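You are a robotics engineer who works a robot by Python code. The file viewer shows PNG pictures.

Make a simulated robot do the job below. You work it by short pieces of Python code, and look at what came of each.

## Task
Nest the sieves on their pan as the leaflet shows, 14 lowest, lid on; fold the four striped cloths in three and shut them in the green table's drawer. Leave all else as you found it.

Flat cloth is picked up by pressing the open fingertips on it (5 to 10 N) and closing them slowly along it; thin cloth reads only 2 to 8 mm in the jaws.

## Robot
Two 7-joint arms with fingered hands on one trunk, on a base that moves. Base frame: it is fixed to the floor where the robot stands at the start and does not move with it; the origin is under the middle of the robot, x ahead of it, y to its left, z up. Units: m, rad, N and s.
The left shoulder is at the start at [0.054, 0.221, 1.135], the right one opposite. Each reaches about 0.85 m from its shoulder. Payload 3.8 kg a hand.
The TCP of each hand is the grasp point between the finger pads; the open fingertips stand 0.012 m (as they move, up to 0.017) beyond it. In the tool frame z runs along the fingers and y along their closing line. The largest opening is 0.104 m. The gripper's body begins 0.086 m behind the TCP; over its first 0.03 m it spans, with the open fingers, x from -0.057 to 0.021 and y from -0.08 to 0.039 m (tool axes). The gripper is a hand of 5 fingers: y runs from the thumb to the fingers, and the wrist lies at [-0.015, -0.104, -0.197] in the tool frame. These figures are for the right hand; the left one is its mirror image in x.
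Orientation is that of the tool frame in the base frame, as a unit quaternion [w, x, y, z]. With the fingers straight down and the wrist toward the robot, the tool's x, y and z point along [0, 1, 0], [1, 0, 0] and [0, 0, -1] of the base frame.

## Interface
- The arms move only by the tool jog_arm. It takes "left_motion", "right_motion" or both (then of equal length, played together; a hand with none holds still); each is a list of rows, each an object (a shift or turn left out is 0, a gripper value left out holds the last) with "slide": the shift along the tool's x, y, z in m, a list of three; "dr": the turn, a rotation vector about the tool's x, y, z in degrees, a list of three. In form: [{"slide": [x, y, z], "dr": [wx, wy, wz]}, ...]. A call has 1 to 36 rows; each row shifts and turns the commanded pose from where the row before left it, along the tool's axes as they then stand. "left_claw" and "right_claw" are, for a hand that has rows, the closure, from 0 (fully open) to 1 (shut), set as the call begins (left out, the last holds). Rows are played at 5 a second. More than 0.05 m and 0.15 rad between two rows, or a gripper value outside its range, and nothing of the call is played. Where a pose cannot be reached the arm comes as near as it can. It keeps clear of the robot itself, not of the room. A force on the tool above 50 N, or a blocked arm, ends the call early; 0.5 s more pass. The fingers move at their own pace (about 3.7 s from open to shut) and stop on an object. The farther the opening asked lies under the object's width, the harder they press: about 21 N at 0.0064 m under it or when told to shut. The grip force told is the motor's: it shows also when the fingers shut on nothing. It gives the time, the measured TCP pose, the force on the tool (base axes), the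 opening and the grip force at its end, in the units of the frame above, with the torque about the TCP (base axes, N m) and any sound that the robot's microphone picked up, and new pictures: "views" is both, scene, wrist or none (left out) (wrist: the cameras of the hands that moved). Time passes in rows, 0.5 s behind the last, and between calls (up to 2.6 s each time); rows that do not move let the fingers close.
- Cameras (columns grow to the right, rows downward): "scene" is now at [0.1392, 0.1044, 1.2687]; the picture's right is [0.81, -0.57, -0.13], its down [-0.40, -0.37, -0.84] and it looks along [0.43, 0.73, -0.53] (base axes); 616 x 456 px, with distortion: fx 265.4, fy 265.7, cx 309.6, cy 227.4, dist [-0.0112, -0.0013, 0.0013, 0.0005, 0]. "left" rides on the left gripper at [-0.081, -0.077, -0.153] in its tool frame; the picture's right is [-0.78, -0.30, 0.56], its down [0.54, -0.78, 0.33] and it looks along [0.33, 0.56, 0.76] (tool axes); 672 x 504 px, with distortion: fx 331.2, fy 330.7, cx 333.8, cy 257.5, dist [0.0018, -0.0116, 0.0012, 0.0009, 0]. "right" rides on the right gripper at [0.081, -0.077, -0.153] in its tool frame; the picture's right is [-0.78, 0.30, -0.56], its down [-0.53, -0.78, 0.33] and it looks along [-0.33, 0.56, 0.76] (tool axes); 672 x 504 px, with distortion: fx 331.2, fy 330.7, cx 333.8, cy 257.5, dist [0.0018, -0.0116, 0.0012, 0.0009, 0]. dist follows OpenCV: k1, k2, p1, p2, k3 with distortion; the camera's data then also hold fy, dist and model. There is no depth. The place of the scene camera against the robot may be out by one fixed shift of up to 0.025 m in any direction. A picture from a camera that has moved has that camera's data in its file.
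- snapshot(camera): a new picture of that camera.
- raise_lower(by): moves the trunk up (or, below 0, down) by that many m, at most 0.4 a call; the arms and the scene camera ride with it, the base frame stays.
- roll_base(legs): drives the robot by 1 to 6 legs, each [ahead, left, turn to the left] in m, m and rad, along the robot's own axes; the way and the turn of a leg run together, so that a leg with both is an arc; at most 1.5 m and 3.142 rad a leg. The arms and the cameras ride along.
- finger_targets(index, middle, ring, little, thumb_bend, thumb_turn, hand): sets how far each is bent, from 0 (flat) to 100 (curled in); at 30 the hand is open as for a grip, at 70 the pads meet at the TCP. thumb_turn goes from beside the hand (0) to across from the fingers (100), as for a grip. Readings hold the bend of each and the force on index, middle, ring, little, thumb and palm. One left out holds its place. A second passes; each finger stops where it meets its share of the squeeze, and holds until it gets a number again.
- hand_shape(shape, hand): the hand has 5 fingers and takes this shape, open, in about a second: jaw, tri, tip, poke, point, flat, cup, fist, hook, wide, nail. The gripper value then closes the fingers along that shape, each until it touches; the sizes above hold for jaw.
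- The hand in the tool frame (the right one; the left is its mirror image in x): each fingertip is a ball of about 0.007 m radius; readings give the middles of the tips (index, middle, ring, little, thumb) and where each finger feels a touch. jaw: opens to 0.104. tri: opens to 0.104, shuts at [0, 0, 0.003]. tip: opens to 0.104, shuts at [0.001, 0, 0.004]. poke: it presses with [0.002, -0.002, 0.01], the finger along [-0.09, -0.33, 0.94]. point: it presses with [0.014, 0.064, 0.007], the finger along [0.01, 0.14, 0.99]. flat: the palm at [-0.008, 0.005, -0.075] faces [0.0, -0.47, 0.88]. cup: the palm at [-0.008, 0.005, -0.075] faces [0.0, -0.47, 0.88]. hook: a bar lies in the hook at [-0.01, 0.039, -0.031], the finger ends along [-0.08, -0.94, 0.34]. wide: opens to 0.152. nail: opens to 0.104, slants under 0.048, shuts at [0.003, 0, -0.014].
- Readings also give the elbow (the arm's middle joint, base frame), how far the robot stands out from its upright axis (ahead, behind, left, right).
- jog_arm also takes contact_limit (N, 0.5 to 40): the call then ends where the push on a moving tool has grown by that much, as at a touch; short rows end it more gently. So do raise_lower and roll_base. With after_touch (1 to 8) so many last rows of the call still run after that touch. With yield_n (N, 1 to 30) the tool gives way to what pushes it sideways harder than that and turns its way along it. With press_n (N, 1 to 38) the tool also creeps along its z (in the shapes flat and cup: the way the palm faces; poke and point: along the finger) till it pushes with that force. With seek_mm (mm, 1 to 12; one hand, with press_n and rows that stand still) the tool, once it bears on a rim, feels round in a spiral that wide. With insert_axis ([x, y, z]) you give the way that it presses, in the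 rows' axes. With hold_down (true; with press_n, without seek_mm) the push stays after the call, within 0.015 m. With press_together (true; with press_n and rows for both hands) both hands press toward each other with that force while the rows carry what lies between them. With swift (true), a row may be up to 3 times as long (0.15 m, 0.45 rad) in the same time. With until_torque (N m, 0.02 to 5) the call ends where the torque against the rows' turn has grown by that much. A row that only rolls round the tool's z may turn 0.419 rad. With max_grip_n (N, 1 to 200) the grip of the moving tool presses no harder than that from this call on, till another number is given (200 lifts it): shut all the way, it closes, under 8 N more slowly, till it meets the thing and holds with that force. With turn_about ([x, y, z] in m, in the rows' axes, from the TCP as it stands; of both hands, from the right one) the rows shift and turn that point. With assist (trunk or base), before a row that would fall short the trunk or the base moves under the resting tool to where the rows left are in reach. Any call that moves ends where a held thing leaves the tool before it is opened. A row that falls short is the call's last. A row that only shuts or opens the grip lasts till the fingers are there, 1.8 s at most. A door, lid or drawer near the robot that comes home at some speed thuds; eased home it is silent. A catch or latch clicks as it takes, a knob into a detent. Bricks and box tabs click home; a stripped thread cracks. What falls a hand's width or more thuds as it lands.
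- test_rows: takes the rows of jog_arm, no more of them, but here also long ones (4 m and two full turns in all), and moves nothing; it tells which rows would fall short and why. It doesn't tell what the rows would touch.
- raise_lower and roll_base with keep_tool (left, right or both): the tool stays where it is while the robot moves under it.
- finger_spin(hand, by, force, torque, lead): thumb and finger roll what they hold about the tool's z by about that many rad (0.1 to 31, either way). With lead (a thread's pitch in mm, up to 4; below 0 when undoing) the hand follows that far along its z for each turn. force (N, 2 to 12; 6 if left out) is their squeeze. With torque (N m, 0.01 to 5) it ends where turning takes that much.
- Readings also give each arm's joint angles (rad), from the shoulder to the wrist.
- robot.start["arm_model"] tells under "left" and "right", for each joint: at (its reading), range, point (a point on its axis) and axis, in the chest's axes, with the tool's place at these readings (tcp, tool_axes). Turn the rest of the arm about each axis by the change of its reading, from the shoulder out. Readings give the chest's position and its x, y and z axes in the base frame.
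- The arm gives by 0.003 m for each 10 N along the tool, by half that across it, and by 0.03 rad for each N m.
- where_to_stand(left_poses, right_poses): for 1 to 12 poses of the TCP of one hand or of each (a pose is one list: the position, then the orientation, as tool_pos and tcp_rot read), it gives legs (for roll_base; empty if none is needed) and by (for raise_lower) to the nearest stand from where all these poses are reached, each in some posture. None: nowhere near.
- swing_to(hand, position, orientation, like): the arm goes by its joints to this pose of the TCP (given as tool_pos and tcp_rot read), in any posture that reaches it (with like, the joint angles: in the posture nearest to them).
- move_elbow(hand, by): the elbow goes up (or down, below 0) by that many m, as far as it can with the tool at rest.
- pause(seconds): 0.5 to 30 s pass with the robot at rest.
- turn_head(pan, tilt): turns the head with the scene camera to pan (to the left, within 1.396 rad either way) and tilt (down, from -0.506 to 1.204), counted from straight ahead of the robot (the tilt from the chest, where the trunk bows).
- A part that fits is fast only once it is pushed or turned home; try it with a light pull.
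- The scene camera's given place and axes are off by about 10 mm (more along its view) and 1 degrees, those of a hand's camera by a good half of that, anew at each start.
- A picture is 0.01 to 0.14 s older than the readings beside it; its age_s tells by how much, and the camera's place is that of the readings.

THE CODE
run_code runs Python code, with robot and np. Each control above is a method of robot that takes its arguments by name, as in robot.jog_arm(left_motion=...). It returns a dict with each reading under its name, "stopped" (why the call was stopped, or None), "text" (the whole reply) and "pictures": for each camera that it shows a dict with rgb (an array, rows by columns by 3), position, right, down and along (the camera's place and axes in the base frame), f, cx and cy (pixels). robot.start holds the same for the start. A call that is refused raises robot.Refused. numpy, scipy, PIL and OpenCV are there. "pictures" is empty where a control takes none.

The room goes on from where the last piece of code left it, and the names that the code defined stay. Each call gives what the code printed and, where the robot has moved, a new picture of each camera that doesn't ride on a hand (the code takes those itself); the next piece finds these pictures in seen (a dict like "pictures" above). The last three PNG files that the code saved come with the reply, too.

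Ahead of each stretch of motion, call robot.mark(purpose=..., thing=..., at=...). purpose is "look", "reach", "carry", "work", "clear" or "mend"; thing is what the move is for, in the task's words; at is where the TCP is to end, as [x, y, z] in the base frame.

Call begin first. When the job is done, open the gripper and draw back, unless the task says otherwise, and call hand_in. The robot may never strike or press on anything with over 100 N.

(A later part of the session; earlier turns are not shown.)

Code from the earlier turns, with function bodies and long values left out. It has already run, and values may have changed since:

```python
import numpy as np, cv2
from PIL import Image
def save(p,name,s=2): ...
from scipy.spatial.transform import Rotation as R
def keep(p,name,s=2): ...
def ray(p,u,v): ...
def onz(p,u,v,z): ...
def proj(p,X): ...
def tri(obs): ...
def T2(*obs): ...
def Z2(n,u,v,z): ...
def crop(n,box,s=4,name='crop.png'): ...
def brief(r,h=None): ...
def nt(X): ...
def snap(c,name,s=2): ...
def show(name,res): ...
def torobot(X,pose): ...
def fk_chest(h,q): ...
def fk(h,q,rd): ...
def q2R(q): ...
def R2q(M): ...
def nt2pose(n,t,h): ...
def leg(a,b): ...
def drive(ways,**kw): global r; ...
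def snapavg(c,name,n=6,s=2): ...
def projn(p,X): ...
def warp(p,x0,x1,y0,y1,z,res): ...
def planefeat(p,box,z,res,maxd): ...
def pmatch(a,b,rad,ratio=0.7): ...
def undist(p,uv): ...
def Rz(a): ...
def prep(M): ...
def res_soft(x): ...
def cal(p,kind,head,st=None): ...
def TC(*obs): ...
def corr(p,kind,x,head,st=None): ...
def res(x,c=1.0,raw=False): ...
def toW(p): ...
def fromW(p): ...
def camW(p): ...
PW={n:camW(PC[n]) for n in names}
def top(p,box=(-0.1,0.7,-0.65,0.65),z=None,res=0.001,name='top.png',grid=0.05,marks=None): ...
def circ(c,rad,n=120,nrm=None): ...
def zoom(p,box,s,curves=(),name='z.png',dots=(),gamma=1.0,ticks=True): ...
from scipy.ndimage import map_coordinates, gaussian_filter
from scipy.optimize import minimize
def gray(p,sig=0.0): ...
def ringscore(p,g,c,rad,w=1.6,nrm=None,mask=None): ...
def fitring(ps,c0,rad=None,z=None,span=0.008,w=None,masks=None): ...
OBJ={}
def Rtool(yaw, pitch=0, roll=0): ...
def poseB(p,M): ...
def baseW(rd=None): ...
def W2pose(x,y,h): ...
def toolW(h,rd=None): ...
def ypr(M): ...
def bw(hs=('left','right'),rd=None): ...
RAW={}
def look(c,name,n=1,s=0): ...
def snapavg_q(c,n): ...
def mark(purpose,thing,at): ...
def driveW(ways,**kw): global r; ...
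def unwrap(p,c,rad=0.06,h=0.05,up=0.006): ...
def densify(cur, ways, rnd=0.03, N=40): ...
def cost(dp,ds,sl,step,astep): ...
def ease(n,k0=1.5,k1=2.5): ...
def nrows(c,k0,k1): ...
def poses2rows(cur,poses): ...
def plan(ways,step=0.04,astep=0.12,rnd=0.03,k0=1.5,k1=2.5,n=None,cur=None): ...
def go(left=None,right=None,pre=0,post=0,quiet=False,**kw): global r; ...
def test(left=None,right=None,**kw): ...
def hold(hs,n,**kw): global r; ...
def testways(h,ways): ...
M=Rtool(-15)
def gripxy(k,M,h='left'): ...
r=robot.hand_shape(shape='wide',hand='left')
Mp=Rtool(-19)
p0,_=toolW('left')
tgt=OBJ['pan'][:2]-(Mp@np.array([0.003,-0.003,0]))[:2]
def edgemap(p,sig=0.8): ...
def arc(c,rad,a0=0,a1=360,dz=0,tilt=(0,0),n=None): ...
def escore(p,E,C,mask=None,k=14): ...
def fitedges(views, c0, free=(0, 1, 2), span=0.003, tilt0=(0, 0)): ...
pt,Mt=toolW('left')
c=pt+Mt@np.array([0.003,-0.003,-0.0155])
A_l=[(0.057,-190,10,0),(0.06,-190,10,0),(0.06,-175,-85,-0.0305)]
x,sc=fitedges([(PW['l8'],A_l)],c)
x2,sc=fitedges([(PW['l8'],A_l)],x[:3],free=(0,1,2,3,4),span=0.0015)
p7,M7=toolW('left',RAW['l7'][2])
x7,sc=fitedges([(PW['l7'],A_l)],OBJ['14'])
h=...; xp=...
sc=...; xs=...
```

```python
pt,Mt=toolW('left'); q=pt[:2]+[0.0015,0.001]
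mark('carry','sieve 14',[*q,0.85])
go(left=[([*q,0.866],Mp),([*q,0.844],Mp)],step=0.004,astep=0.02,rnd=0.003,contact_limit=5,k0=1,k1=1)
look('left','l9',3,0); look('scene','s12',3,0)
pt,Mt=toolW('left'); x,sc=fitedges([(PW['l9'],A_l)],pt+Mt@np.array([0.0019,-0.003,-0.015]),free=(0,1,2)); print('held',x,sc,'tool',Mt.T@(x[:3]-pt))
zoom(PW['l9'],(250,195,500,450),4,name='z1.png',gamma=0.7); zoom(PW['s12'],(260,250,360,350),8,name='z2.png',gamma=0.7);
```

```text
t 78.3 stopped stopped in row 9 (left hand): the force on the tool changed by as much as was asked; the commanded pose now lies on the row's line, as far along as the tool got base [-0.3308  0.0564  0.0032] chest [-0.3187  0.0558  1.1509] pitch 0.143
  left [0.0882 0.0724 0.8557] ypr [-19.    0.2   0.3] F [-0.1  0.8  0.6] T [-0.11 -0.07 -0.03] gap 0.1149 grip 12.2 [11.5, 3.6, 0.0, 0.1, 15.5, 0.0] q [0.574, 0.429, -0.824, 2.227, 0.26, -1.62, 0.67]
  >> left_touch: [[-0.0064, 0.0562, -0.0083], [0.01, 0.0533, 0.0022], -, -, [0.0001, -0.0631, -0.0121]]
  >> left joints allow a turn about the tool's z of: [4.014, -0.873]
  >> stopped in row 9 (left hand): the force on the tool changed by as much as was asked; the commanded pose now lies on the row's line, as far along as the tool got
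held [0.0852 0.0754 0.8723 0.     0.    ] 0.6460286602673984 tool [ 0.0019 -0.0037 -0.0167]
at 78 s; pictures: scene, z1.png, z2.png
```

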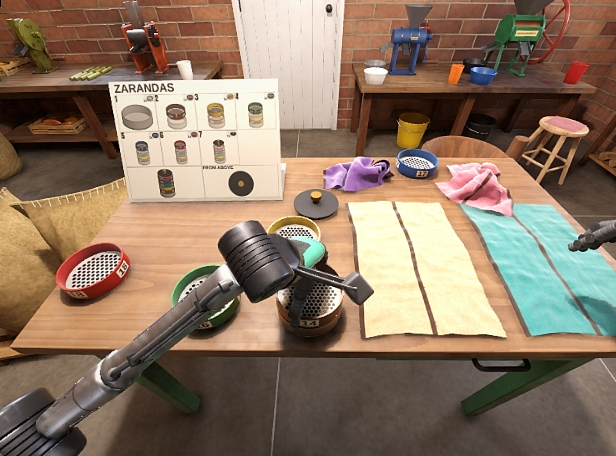

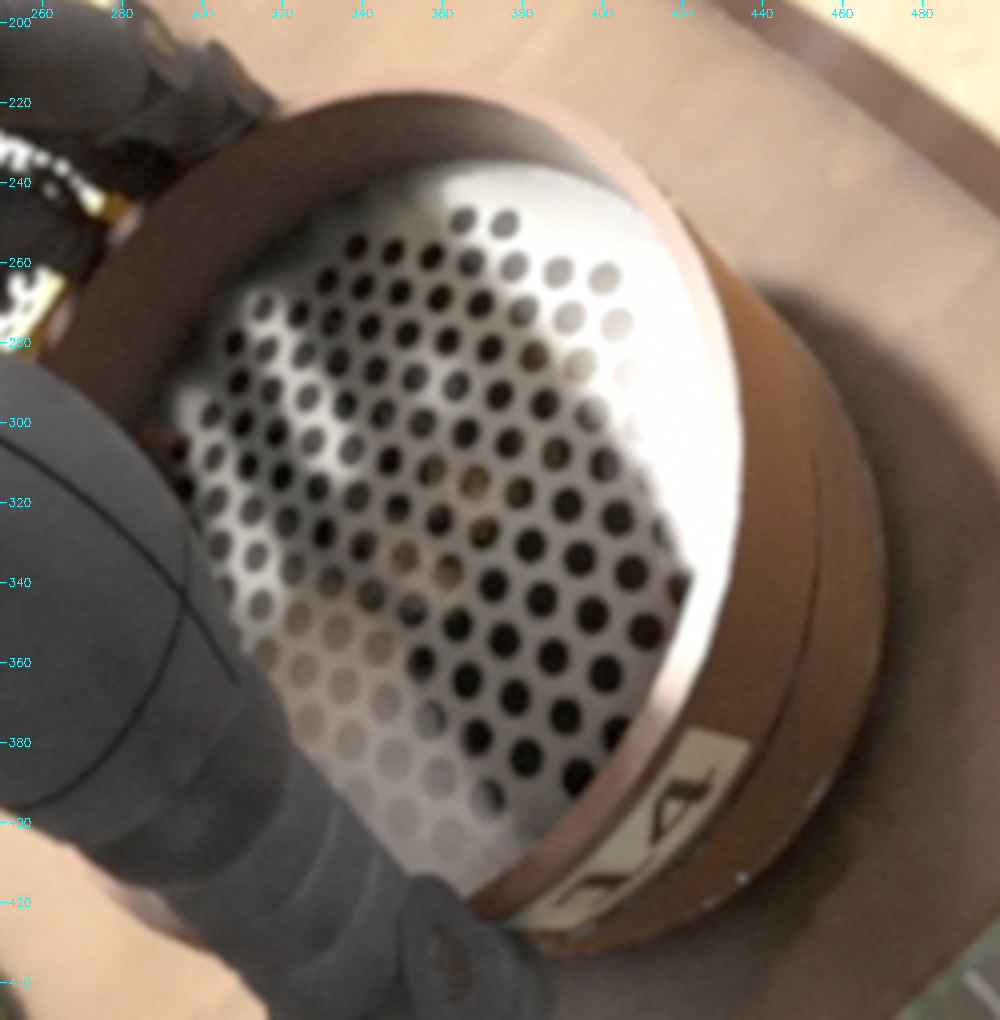

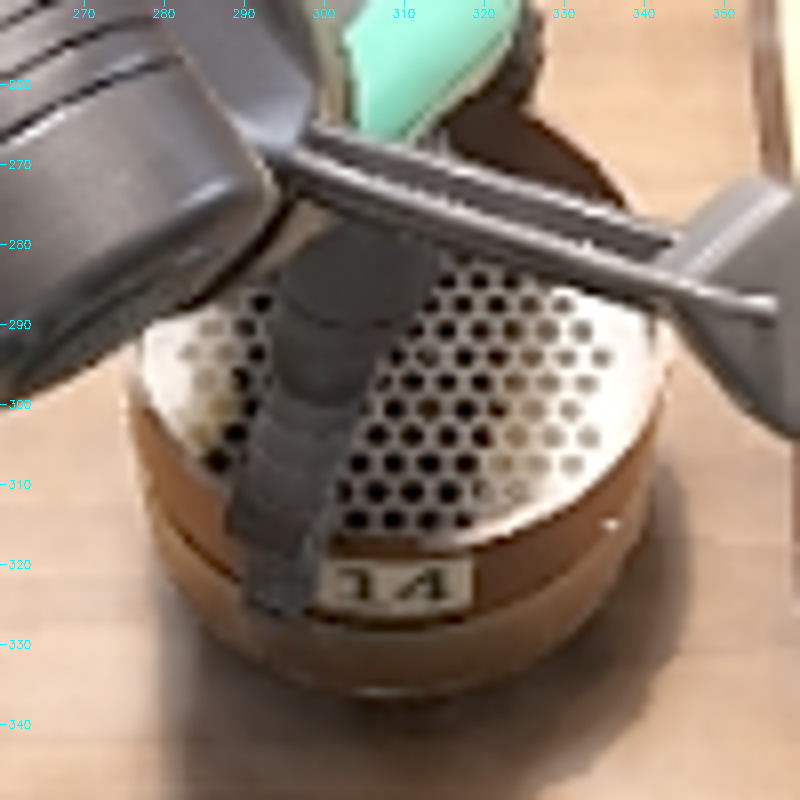

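```python
for h in [0.03,0.033,0.036,0.04]:
    xp,sc=fitedges([(PW['l8'],[(0.06,-170,-85,0),(0.057,-170,-85,0),(0.06,-170,-85,-h)])],[*OBJ['pan'][:2],0.804+h],free=(0,1)); print('pan',h,xp,sc)
mark('work','sieve 14',[*q,0.853])
hold('left',8,press_n=12)
look('left','l10',3,0)
pt,Mt=toolW('left'); x,sc=fitedges([(PW['l10'],A_l)],pt+Mt@np.array([0.0019,-0.003,-0.017]),free=(0,1,2)); print('held',x,sc,'tool',Mt.T@(x[:3]-pt))
zoom(PW['l10'],(250,195,500,450),4,name='z1.png',gamma=0.7);
```

```text
pan 0.03 [0.0867 0.0765 0.834  0.     0.    ] 0.693410177039731
pan 0.033 [0.0863 0.0763 0.837  0.     0.    ] 0.7351849103897415
pan 0.036 [0.0855 0.0766 0.84   0.     0.    ] 0.7221909854800717
pan 0.04 [0.0868 0.0758 0.844  0.     0.    ] 0.7089024973653889
t 80.1 stopped None base [-0.3308  0.0564  0.0032] chest [-0.3198  0.0559  1.1513] pitch 0.142
  left [0.0878 0.0722 0.8534] ypr [-19.    1.    0.2] F [-1.8  2.1 10. ] T [-0.24 -0.37 -0.04] gap 0.1149 grip 11.9 [12.4, 3.6, 0.0, 0.0, 16.8, 0.0] q [0.564, 0.436, -0.827, 2.231, 0.246, -1.599, 0.672]
  >> left_mean force: [1.2, -1.09, 7.94]
  >> left_touch: [[-0.0059, 0.0556, -0.0099], [0.0102, 0.0541, 0.0029], -, -, [-0.0002, -0.0624, -0.012]]
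  >> right_mean force: [-0.04, -0.27, -0.06]
  >> left joints allow a turn about the tool's z of: [4.014, -0.698]
held [0.0835 0.075  0.8729 0.     0.    ] 0.6261056696655395 tool [ 0.0014 -0.0046 -0.0196]
at 80 s; pictures: scene, z1.png
```

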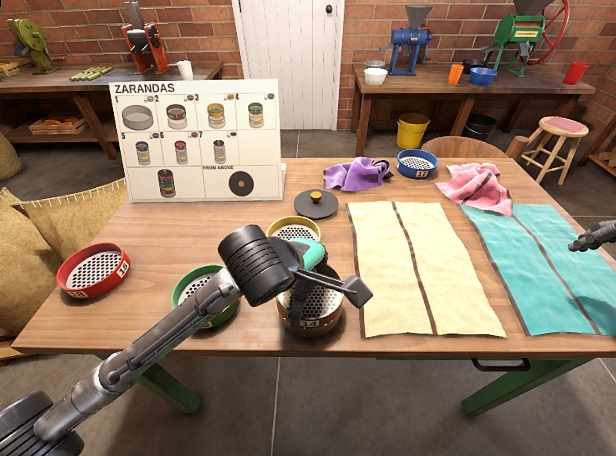

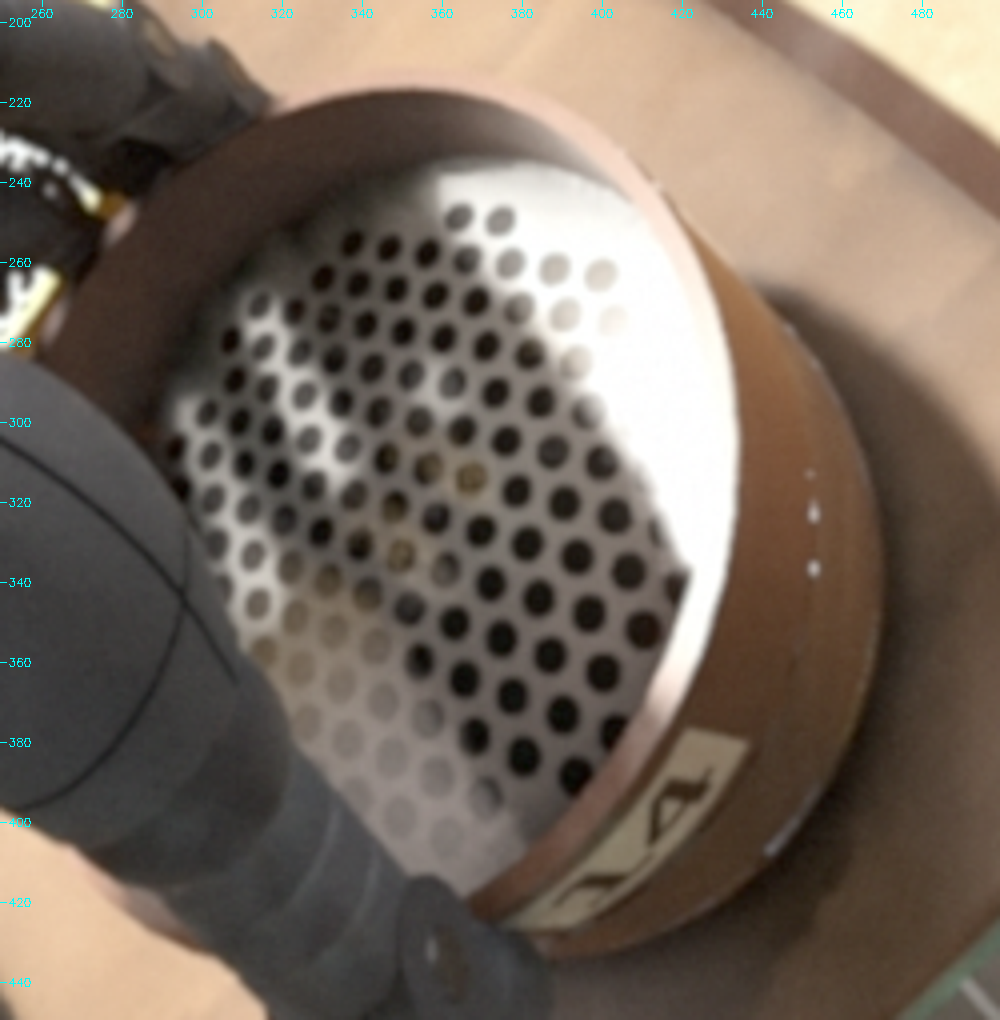

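```python
pt,Mt=toolW('left')
mark('clear','sieve 14',[*pt[:2],0.91])
go(left=[(pt+[0,0,0.002],Mp)],left_claw=0.06,n=1,post=2,quiet=True); print(r['left_finger_gap'],r['left_finger forces'])
M=Rtool(-20)
def gripxy(k,M,h='left'): 
    return OBJ[k][:2]-(M@np.array([0.003 if h=='left' else -0.003,-0.003,0]))[:2]
g=gripxy('15',M)
mark('reach','sieve 15',[*g,0.826])
go(left=[([*pt[:2],0.915],Mp),([*g,0.915],M),([*g,0.88],M)],rnd=0.03)
look('left','l11',3,0); look('scene','s13',3,0)
FULL=[(0.06,0,360,0),(0.057,0,360,0)]
x,sc=fitedges([(PW['l11'],FULL)],OBJ['15']); print('15',x,sc)
xs,sc=fitedges([(PW['s13'],FULL)],[0.084,0.076,0.87]); print('stack scene',xs,sc)
zoom(PW['l11'],(0,0,672,504),2,[arc(x[:3],0.06),arc([0.085,0.076,0.87],0.06)],name='z1.png'); zoom(PW['s13'],(260,240,360,350),8,[arc(xs[:3],0.06)],name='z2.png',gamma=0.8);
```

```text
0.1459 [0.0, 0.0, 0.1, 0.0, 0.0, 0.0]
t 83.3 stopped None base [-0.3308  0.0564  0.0032] chest [-0.3188  0.0559  1.151 ] pitch 0.143
  left [0.2375 0.1097 0.8805] ypr [-19.6   0.3   0.2] F [ 0.3  0.4 -0.2] T [-0.06  0.03 -0.03] gap 0.1435 grip 0.1 [0.0, 0.0, 0.1, 0.1, 0.0, 0.0] q [0.824, 0.332, -0.648, 1.749, 0.459, -1.464, 0.382]
  >> left joints allow a turn about the tool's z of: [2.094, -1.222]
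15 [0.2366 0.1128 0.8432 0.     0.    ] 0.7659068314239655
stack scene [0.0789 0.0747 0.8706 0.     0.    ] 0.9161624782796047
at 83 s; pictures: scene, z1.png, z2.png
```

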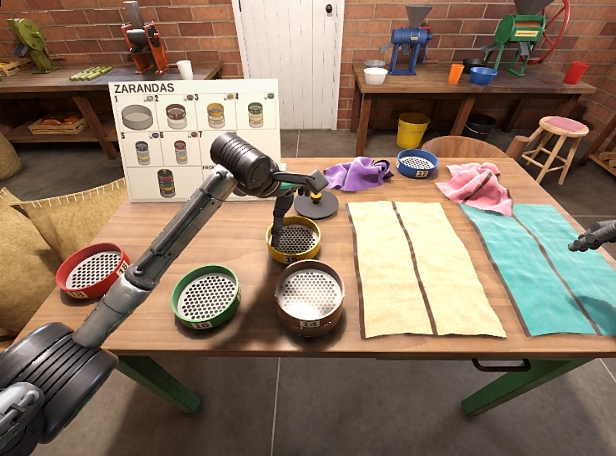

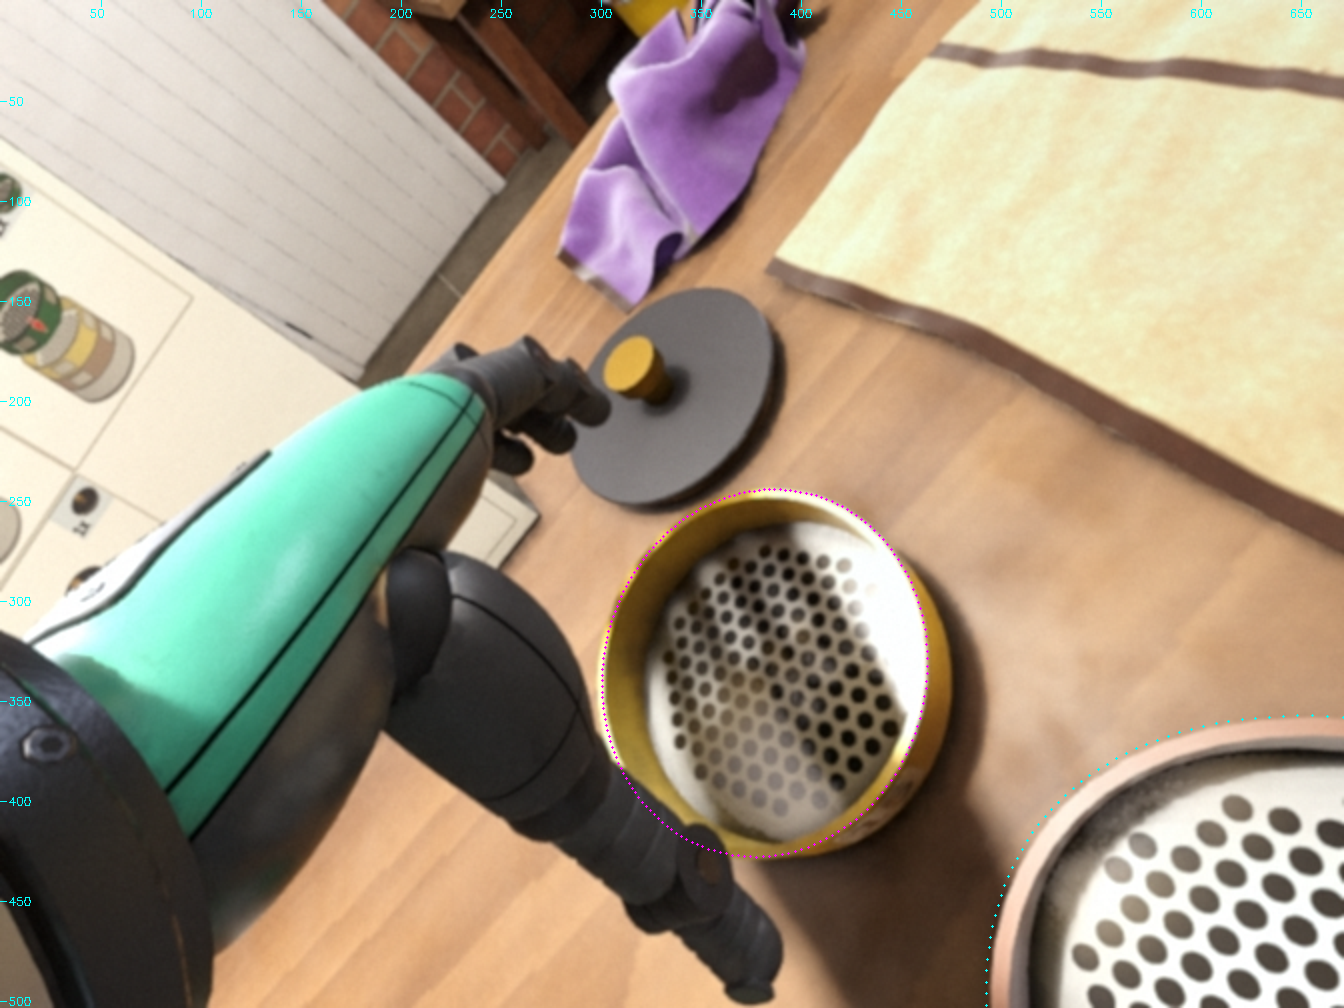

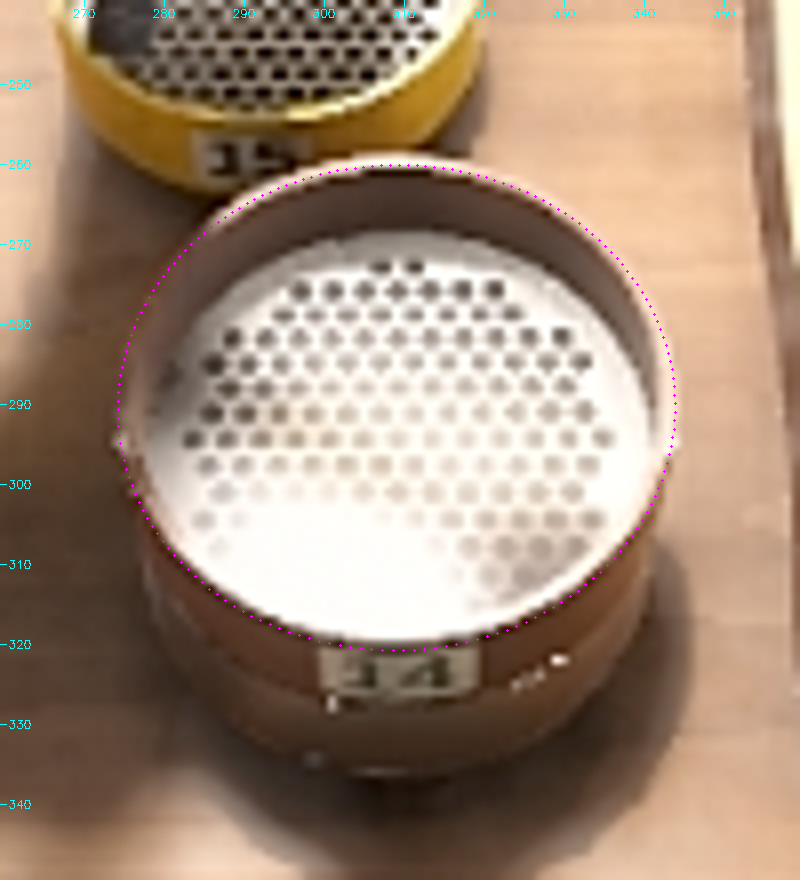

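```python
OBJ['15']=x[:3].copy(); g=gripxy('15',M)
STK=np.array([0.0845,0.0753,0.870])
def take_sieve(h,k,M,Mp,via=None):
    g=gripxy(k,M,h); mark('reach','sieve '+k,[*g,0.826])
    go(**{h:[([*g,0.826],M)]},step=0.025,quiet=True)
    hold(h,4,**{h+'_claw':0.4},max_grip_n=13)
def carry_sieve(h,k,M,Mp,via=(),zc=None):
    sx=1 if h=='left' else -1
    p0,_=toolW(h); tgt=STK[:2]-(Mp@np.array([0.002*sx,-0.003,0]))[:2]
    zc=zc or STK[2]+0.06
    mark('carry','sieve '+k,[*tgt,STK[2]+0.015])
    go(**{h:[([*p0[:2],zc],M),*via,([*tgt,zc],Mp),([*tgt,STK[2]+0.04],Mp)]},step=0.035,rnd=0.035)
def heldpose(h,name):
    p=look(h,name,3,0); pt,Mt=toolW(h); sx=1 if h=='left' else -1
    d=ypr(Mt)[0]+19*sx
    A=[(ra,a0+d,a1+d,dz) if sx>0 else (ra,-a1+d,-a0+d,dz) for ra,a0,a1,dz in A_l]
    x,sc=fitedges([(p,A)],pt+Mt@np.array([0.002*sx,-0.003,-0.016])); x2,sc2=fitedges([(p,A)],x[:3],free=(0,1,2,3,4),span=0.0015)
    print('held',x[:3],round(sc,2),'tool',Mt.T@(x[:3]-pt),'| tilt fit',x2[:3],np.degrees(x2[3:]),round(sc2,2))
    return x,x2
take_sieve('left','15',M,None)
Mp=Rtool(-19)
carry_sieve('left','15',M,Mp)
x,x2=heldpose('left','l12')
xp,sc=fitedges([(PW['l12'],[(0.06,-170,-85,0),(0.057,-170,-85,0),(0.06,-170,-85,-0.031)])],STK,free=(0,1),span=0.002); print('stack',xp,sc)
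zoom(PW['l12'],(250,195,500,450),4,[arc(x[:3],0.06),arc(xp[:3],0.06,-190,-60),arc(xp[:3],0.06,-190,-60,dz=-0.031)],name='z1.png',gamma=0.7);
```

```text
t 86.8 stopped None base [-0.3308  0.0564  0.0032] chest [-0.3192  0.0559  1.151 ] pitch 0.142
  left [0.2382 0.109  0.8268] ypr [-20.2   0.2  -0.1] F [-0.4  0.5  2. ] T [-0.14 -0.16 -0.03] gap 0.1149 grip 12.9 [10.8, 4.5, 0.6, 0.0, 16.3, 0.0] q [0.747, 0.337, -0.675, 1.688, 0.422, -1.333, 0.365]
  >> left_mean force: [-0.05, -0.4, 0.75]
  >> left_touch: [[-0.0056, 0.0585, -0.0096], [0.0094, 0.0572, 0.0029], [0.025, 0.0518, 0.0002], -, [0.0006, -0.061, -0.0114]]
  >> right_mean force: [0.1, -0.34, -0.08]
  >> left joints allow a turn about the tool's z of: [1.92, -1.745]
t 88.1 stopped stopped in row 5 (left hand): the held thing left the tool; the commanded pose is now the measured one base [-0.3308  0.0564  0.0032] chest [-0.3196  0.0557  1.1509] pitch 0.142
  left [0.1899 0.0973 0.93  ] ypr [-19.9  -0.2   0.3] F [0.1 0.1 0.1] T [-0.    0.02 -0.01] gap 0.0996 grip 0.0 [0.0, 0.0, 0.1, 0.0, 0.0, 0.0] q [0.85, 0.337, -0.649, 1.943, 0.483, -1.66, 0.471]
  >> left joints allow a turn about the tool's z of: [3.316, -0.698]
  >> stopped in row 5 (left hand): the held thing left the tool; the commanded pose is now the measured one
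held [0.185  0.104  0.9436] 0.33 tool [ 0.0047 -0.0069 -0.0135] | tilt fit [0.1856 0.1073 0.939 ] [-1.7863 -0.9514] 0.38
stack [0.0874 0.0755 0.87   0.     0.    ] 0.14229992470980213
at 88 s; pictures: scene, z1.png
```

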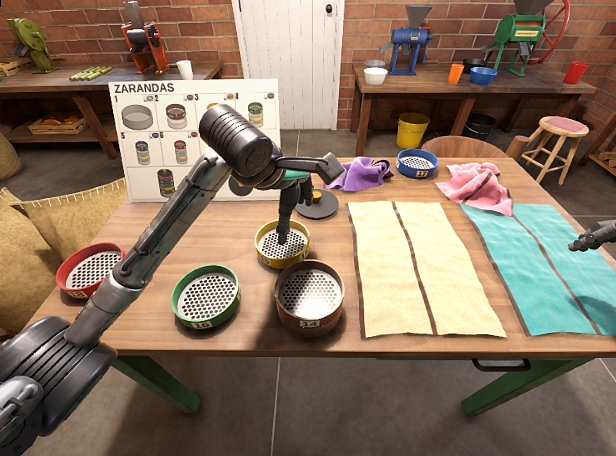

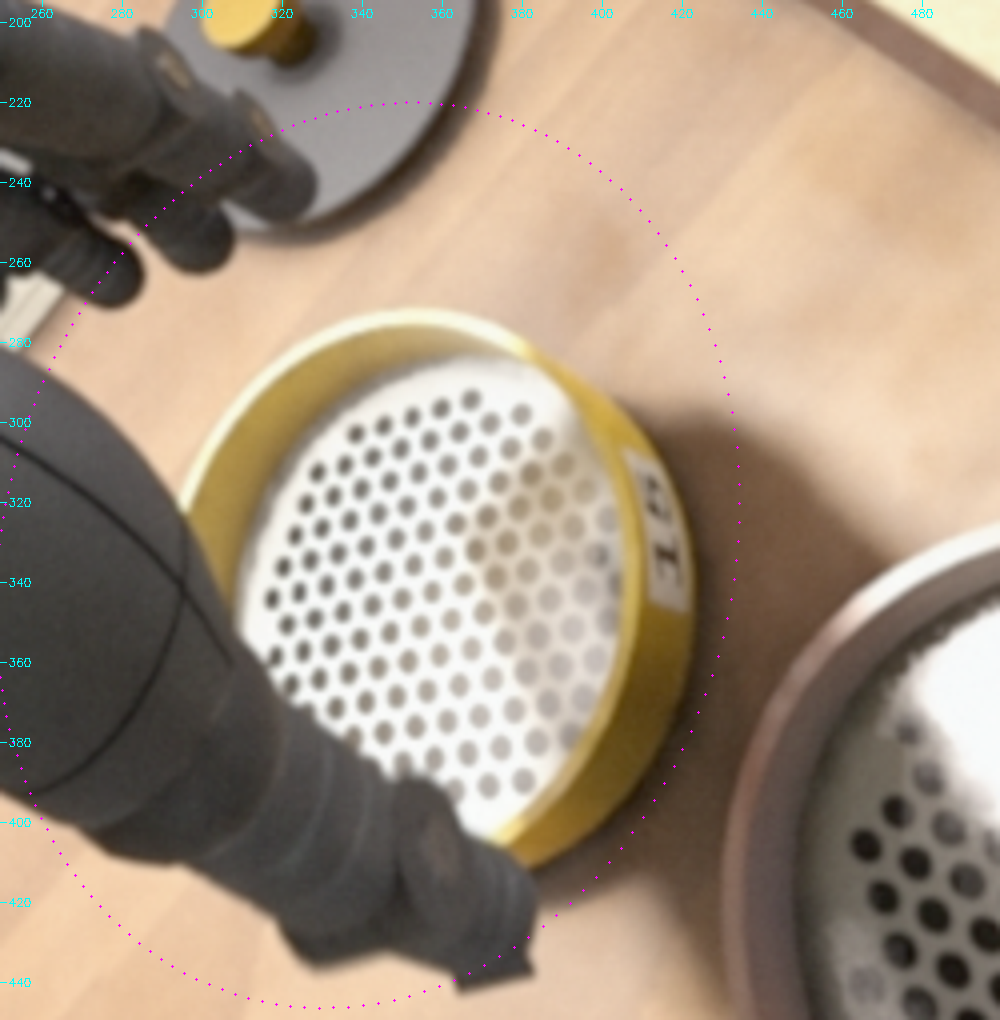

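```python
print(r['text'][-600:]); print(r['left_fingertips'],r['left_bend'])
look('scene','s14',3,0)
c,rr,sc=fitring([PW['s14']],[0.225,0.135,0.843],z=0.843,rad=0.0588,span=0.015); print(c,sc)
x,sc=fitedges([(PW['l12'],[(0.06,-200,20,0),(0.057,-200,20,0)])],c,span=0.004); print('15',x,sc)
xs,sc=fitedges([(PW['s14'],FULL)],[0.084,0.076,0.87]); print('stack scene',xs,sc)
Image.fromarray(np.vstack([unwrap(PW['s14'],x[:3]),unwrap(PW['l12'],x[:3])])).save('u.png')
zoom(PW['l12'],(0,0,672,504),2,[arc(x[:3],0.06),arc(STK,0.06)],name='z1.png')
zoom(PW['l7'],(230,170,470,480),4,name='z2.png',gamma=0.5);
```

```text
[0.0007, -0.0586, 0.0026]]
right_joint angles: [-0.148, 0.777, 0.698, 2.169, 0.986, -1.529, 0.017]
right_elbow: [1.1349, 1.1251, 0.9519]
left joints allow a turn about the tool's z of: [3.316, -0.698]
trunk travel left (down, up): [-0.224, 0.233]
robot x, y, heading: [1.2695, 0.7059, -2.869]
stands out: [0.6, 0.37, 0.37, 0.5]
chest position: [1.2585, 0.7036, 1.1509]
chest axes: [[-0.9538, -0.2649, -0.1418], [0.2675, -0.9635, 0.0001], [-0.1367, -0.0378, 0.9899]]
head pan, tilt: [0.002, 0.649]
stopped in row 5 (left hand): the held thing left the tool; the commanded pose is now the measured one
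[[-0.0059, 0.0523, 0.0043], [0.0114, 0.0517, 0.0041], [0.0284, 0.0535, -0.0001], [0.0432, 0.0546, -0.0165], [0.0006, -0.0599, 0.0011]] [35.0, 35.0, 35.0, 34.0, 36.0, 98.0]
[0.2239 0.1364 0.843 ] 0.639983577902563
15 [0.2255 0.1363 0.8473 0.     0.    ] 0.8397633749902723
stack scene [0.0793 0.0746 0.8714 0.     0.    ] 0.908890211402381
at 88 s; pictures: u.png, z1.png, z2.png
```

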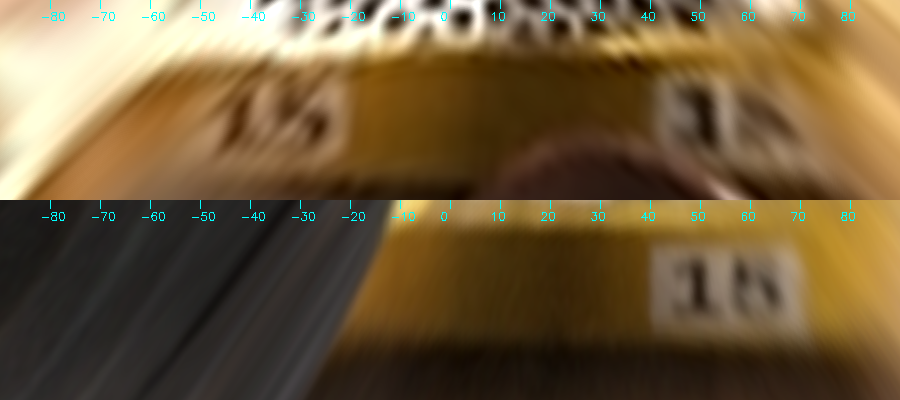

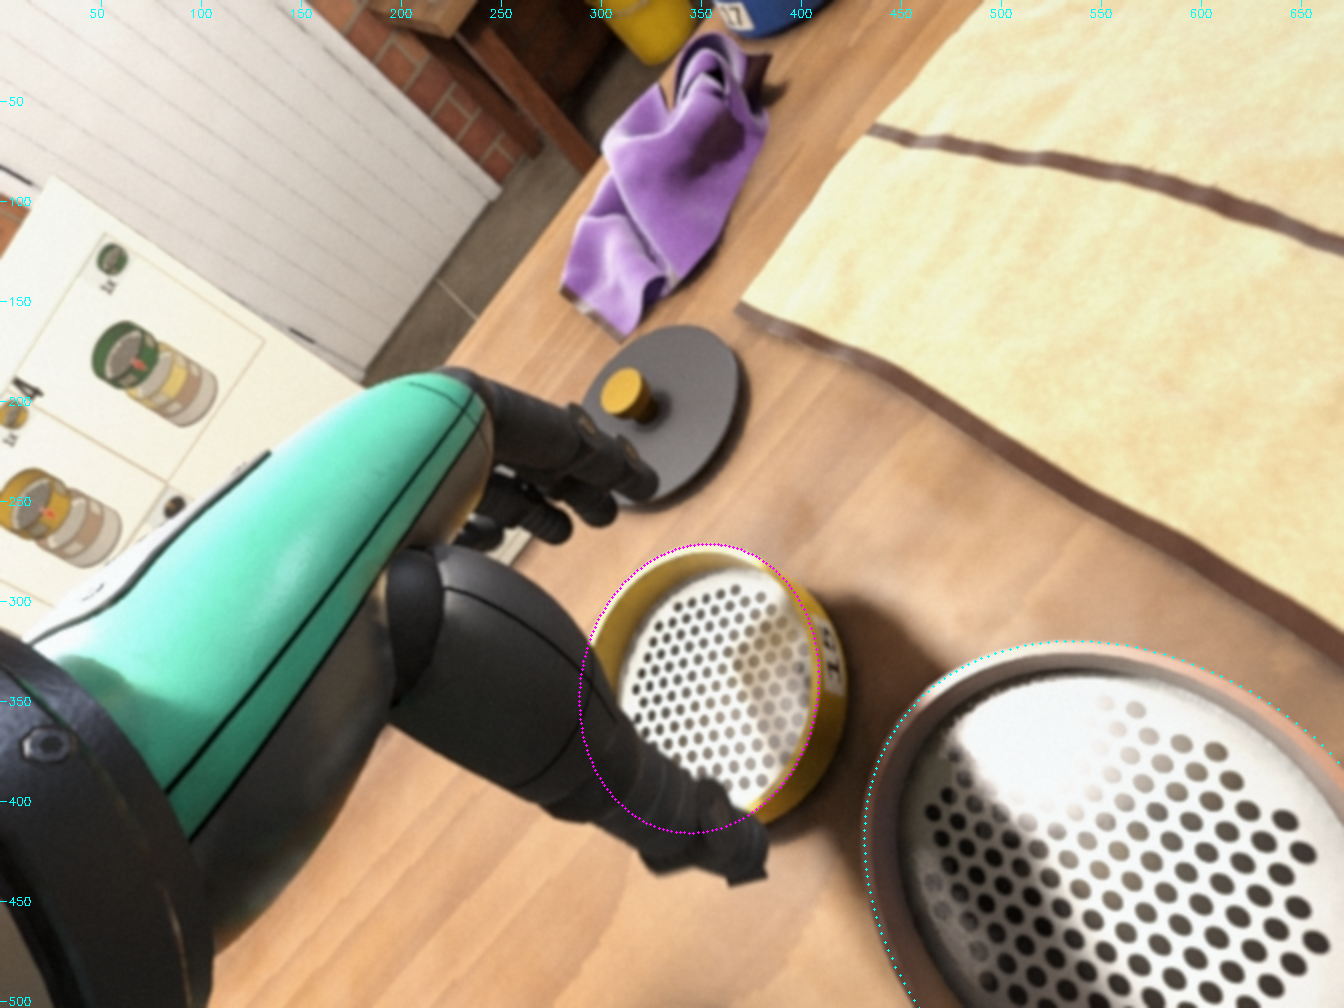

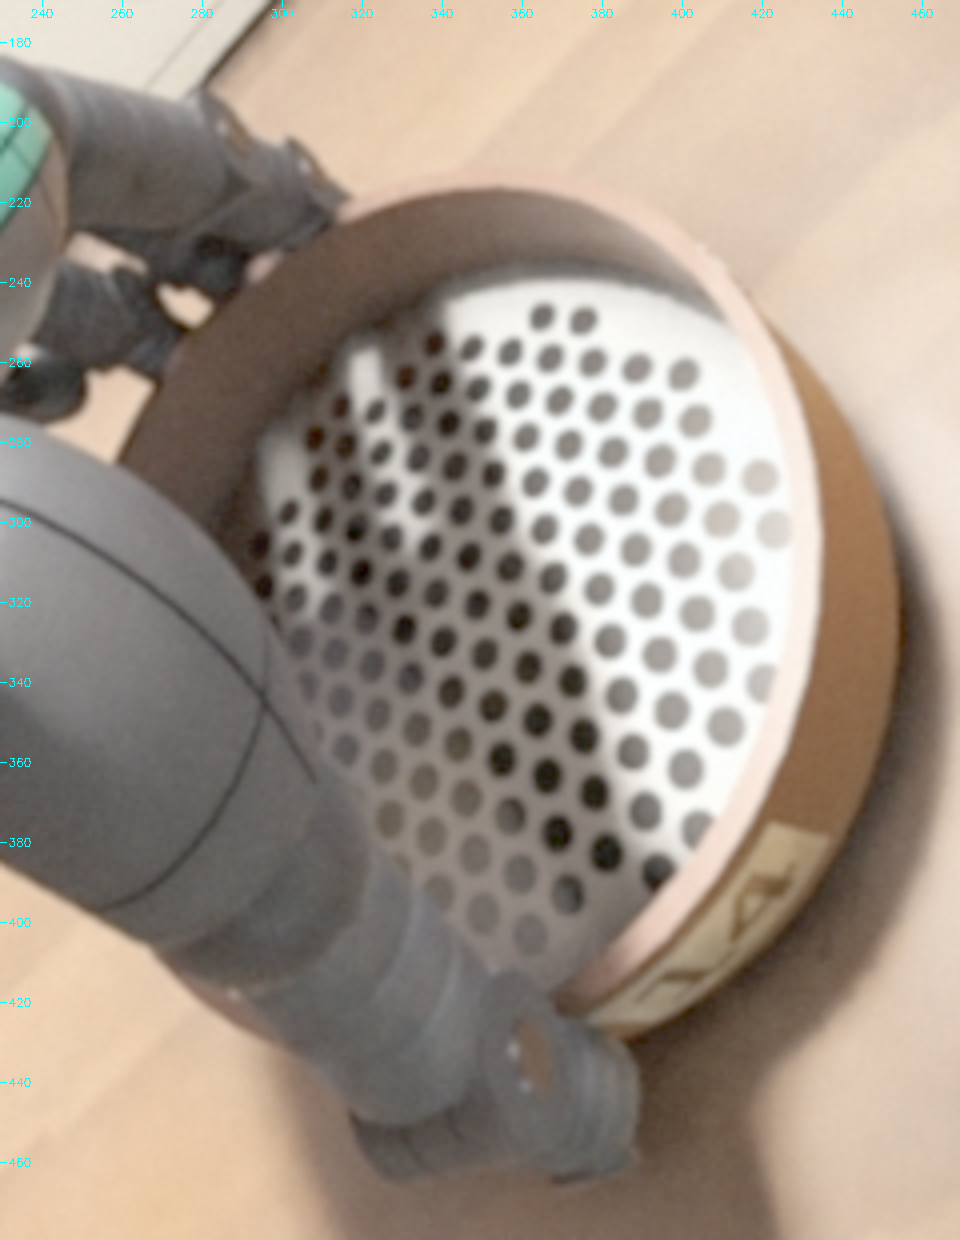

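```python
OBJ['15']=np.array([0.2250,0.1372,0.843]); M=Rtool(-49)
def gripxy(k,M,h='left'): 
    return OBJ[k][:2]-(M@np.array([0.0,-0.003,0]))[:2]
g=gripxy('15',M)
mark('mend','sieve 15',[*g,0.823])
go(left=[([*g,0.915],Rtool(-40)),([*g,0.875],M)],left_claw=0.06,rnd=0.02,step=0.012,astep=0.07)
look('left','l13',3,0); x,sc=fitedges([(PW['l13'],FULL)],OBJ['15']); print('15',x,sc)
look('scene','s15',3,0); zoom(PW['s15'],(180,130,360,290),6,name='z1.png',gamma=0.6);
```

```text
t 90.7 stopped None base [-0.3308  0.0564  0.0032] chest [-0.3185  0.0557  1.1509] pitch 0.143
  left [0.2273 0.1351 0.874 ] ypr [-49.  -0.   0.] F [ 0.1  0.5 -0.1] T [-0.06  0.03 -0.03] gap 0.1435 grip 0.1 [0.0, 0.1, 0.0, 0.1, 0.0, 0.0] q [0.824, 0.436, -0.565, 1.681, 0.888, -1.384, -0.211]
  >> left joints allow a turn about the tool's z of: [1.745, -1.92]
15 [0.2265 0.1349 0.842  0.     0.    ] 0.824041185913801
at 91 s; pictures: scene, z1.png
```

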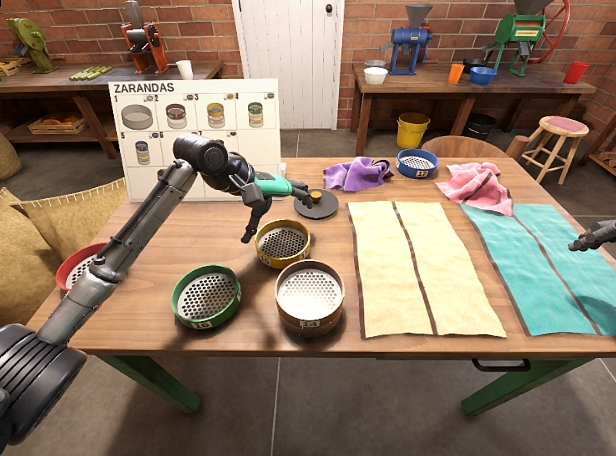

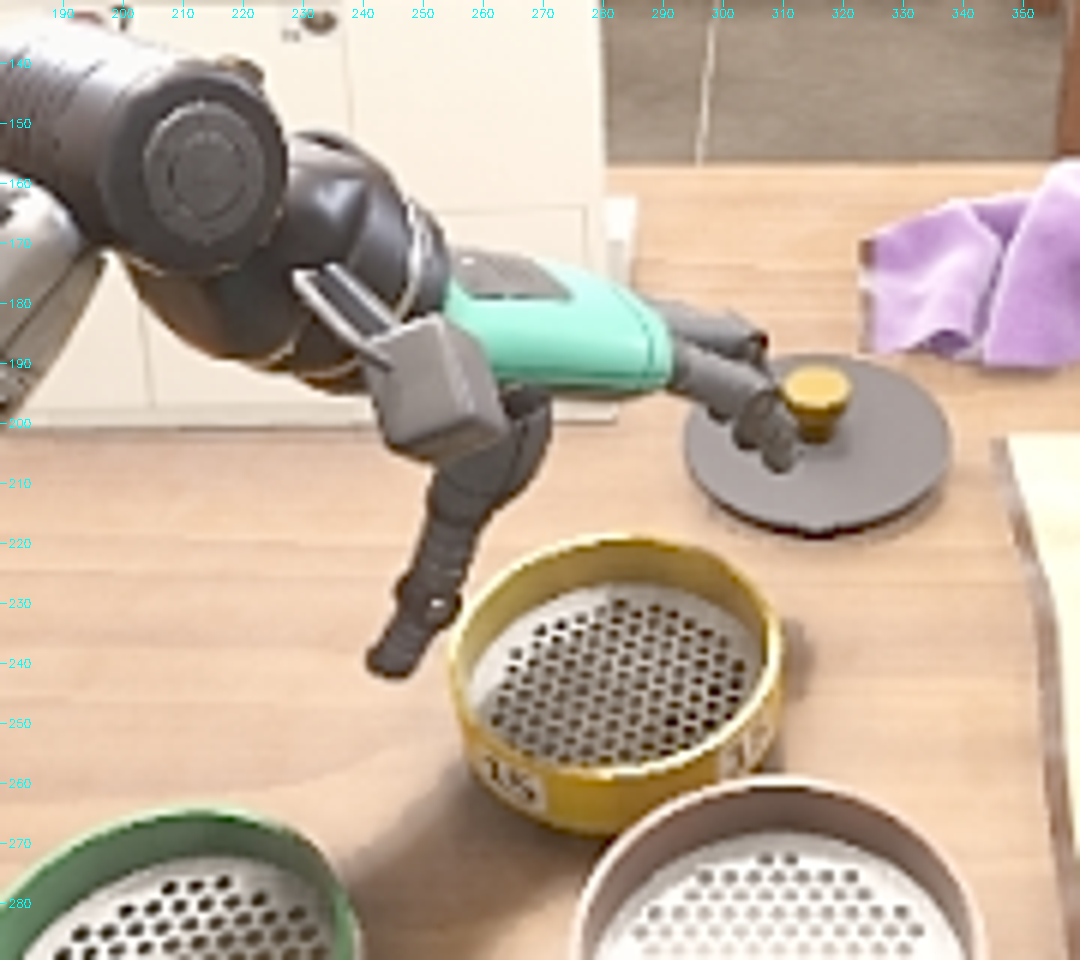

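```python
OBJ['15']=np.array([0.226,0.1355,0.843])
print(r['left_bend'])
r=robot.finger_targets(hand='left',index=13,middle=13,ring=13,little=13,thumb_bend=24,thumb_turn=97)
print(r['left_fingertips'],r['left_bend'],r['left_finger_gap'],r['left_shape'])
look('scene','s16',3,0); zoom(PW['s16'],(180,130,360,290),6,name='z1.png',gamma=0.6);
```

```text
[18.0, 19.0, 17.0, 4.0, 0.0, 100.0]
[[-0.0085, 0.0787, -0.0077], [0.0111, 0.0751, -0.0017], [0.0303, 0.0768, -0.0082], [0.0483, 0.0695, -0.0285], [-0.0055, -0.0644, 0.0004]] [15.0, 21.0, 18.0, 13.0, 18.0, 96.0] 0.1299 fingers
at 92 s; pictures: scene, z1.png
```

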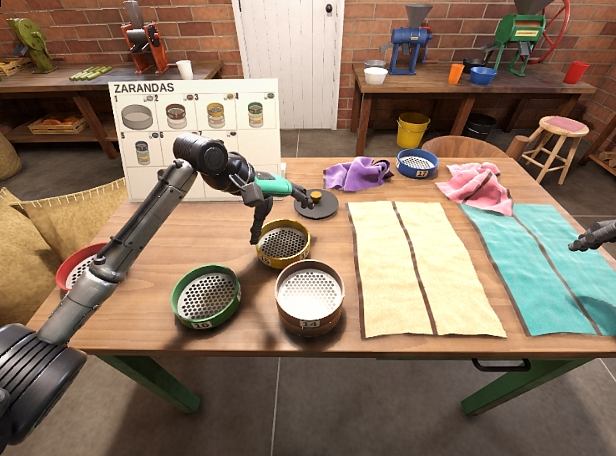

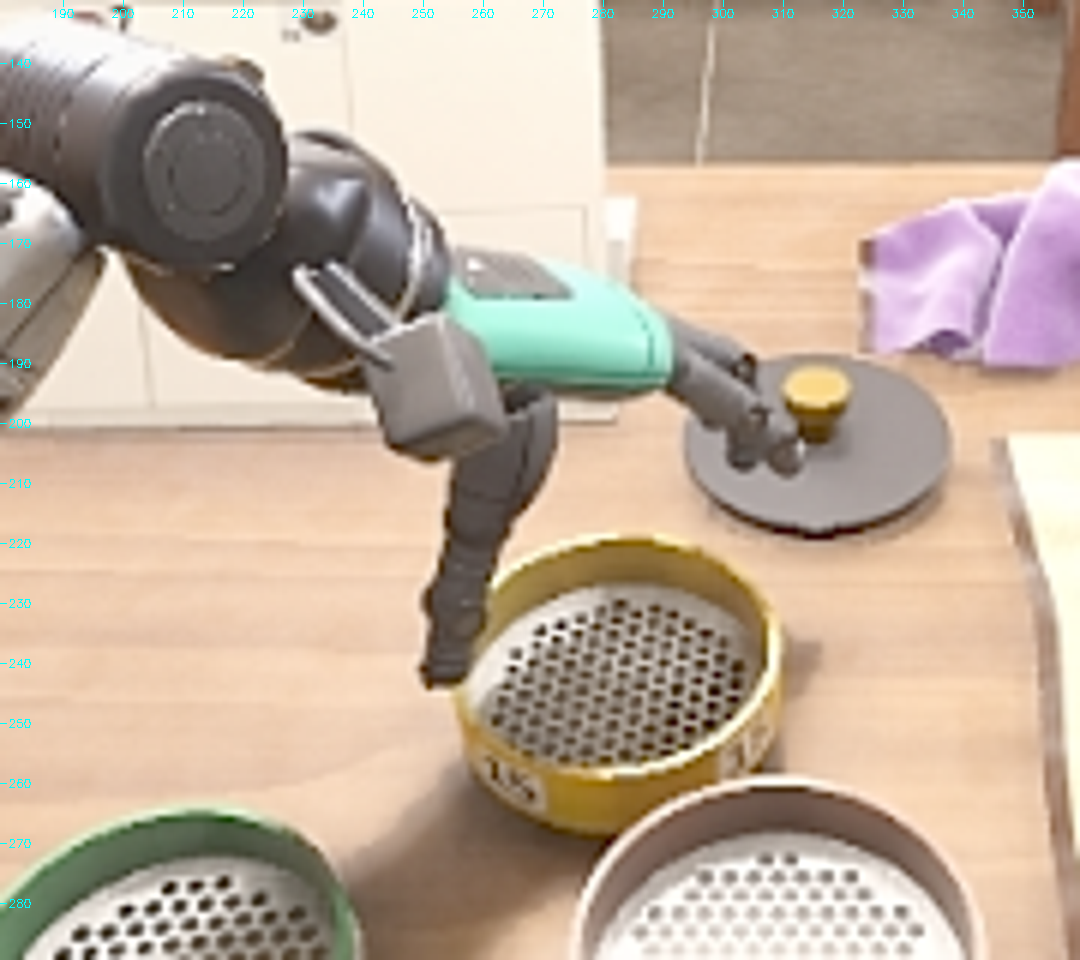

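```python
g=OBJ['15'][:2]-(M@np.array([-0.002,0.0055,0]))[:2]
mark('mend','sieve 15',[*g,0.824])
go(left=[([*g,0.862],M),([*g,0.824],M)],step=0.012,rnd=0.008,contact_limit=3,max_grip_n=9)
print(r['left_fingertips'])
if r['stopped'] is None:
    r=robot.finger_targets(hand='left',index=40,middle=40,thumb_bend=28); bw('left'); print(r['left_fingertips'],r['left_bend'])
x,x2=heldpose('left','l14'); zoom(PW['l14'],(230,170,470,480),3,[arc(x[:3],0.06)],name='z2.png',gamma=0.5);
```

```text
t 94.7 stopped None base [-0.3308  0.0564  0.0032] chest [-0.3186  0.0557  1.1509] pitch 0.143
  left [0.224  0.1409 0.8247] ypr [-49.    0.1   0.1] F [-0.1  0.5  0.2] T [-0.03  0.03 -0.02] gap 0.1319 grip 0.1 [0.0, 0.0, 0.0, 0.0, 0.6, 0.0] q [0.738, 0.45, -0.579, 1.648, 0.866, -1.281, -0.264]
  >> left_touch: [-, -, -, -, [-0.0051, -0.0533, -0.0129]]
  >> left joints allow a turn about the tool's z of: [1.745, -2.269]
[[-0.0088, 0.0807, -0.0099], [0.0109, 0.0873, -0.0041], [0.0296, 0.0823, -0.0099], [0.0483, 0.0695, -0.0285], [-0.0055, -0.0644, 0.0004]]
t 96.0 stopped None base [-0.3308  0.0564  0.0032] chest [-0.3187  0.0556  1.1509] pitch 0.143
  left [0.2241 0.1408 0.8249] ypr [-49.    0.1   0.1] F [0.3 0.2 1.3] T [-0.02  0.03 -0.01] gap 0.1221 grip 5.1 [2.5, 2.6, 0.0, 0.0, 5.1, 0.0] q [0.738, 0.45, -0.579, 1.648, 0.866, -1.281, -0.264]
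  >> left_mean force: [-0.11, -0.33, 0.39]
  >> left_touch: [[-0.008, 0.0651, -0.0103], [0.0085, 0.0643, 0.0037], -, -, [-0.0072, -0.0526, -0.0121]]
  >> right_mean force: [0.04, 0.01, -0.07]
[[-0.008, 0.0738, -0.0052], [0.012, 0.0692, 0.0038], [0.0296, 0.0823, -0.0099], [0.0483, 0.0695, -0.0285], [-0.0064, -0.0643, 0.0003]] [21.0, 24.0, 13.0, 13.0, 24.0, 93.0]
held [0.2241 0.1391 0.8473] 0.59 tool [-0.0011  0.0013 -0.0224] | tilt fit [0.2254 0.1346 0.8439] [-0.5114  0.2609] 0.86
at 96 s; pictures: scene, z2.png
```

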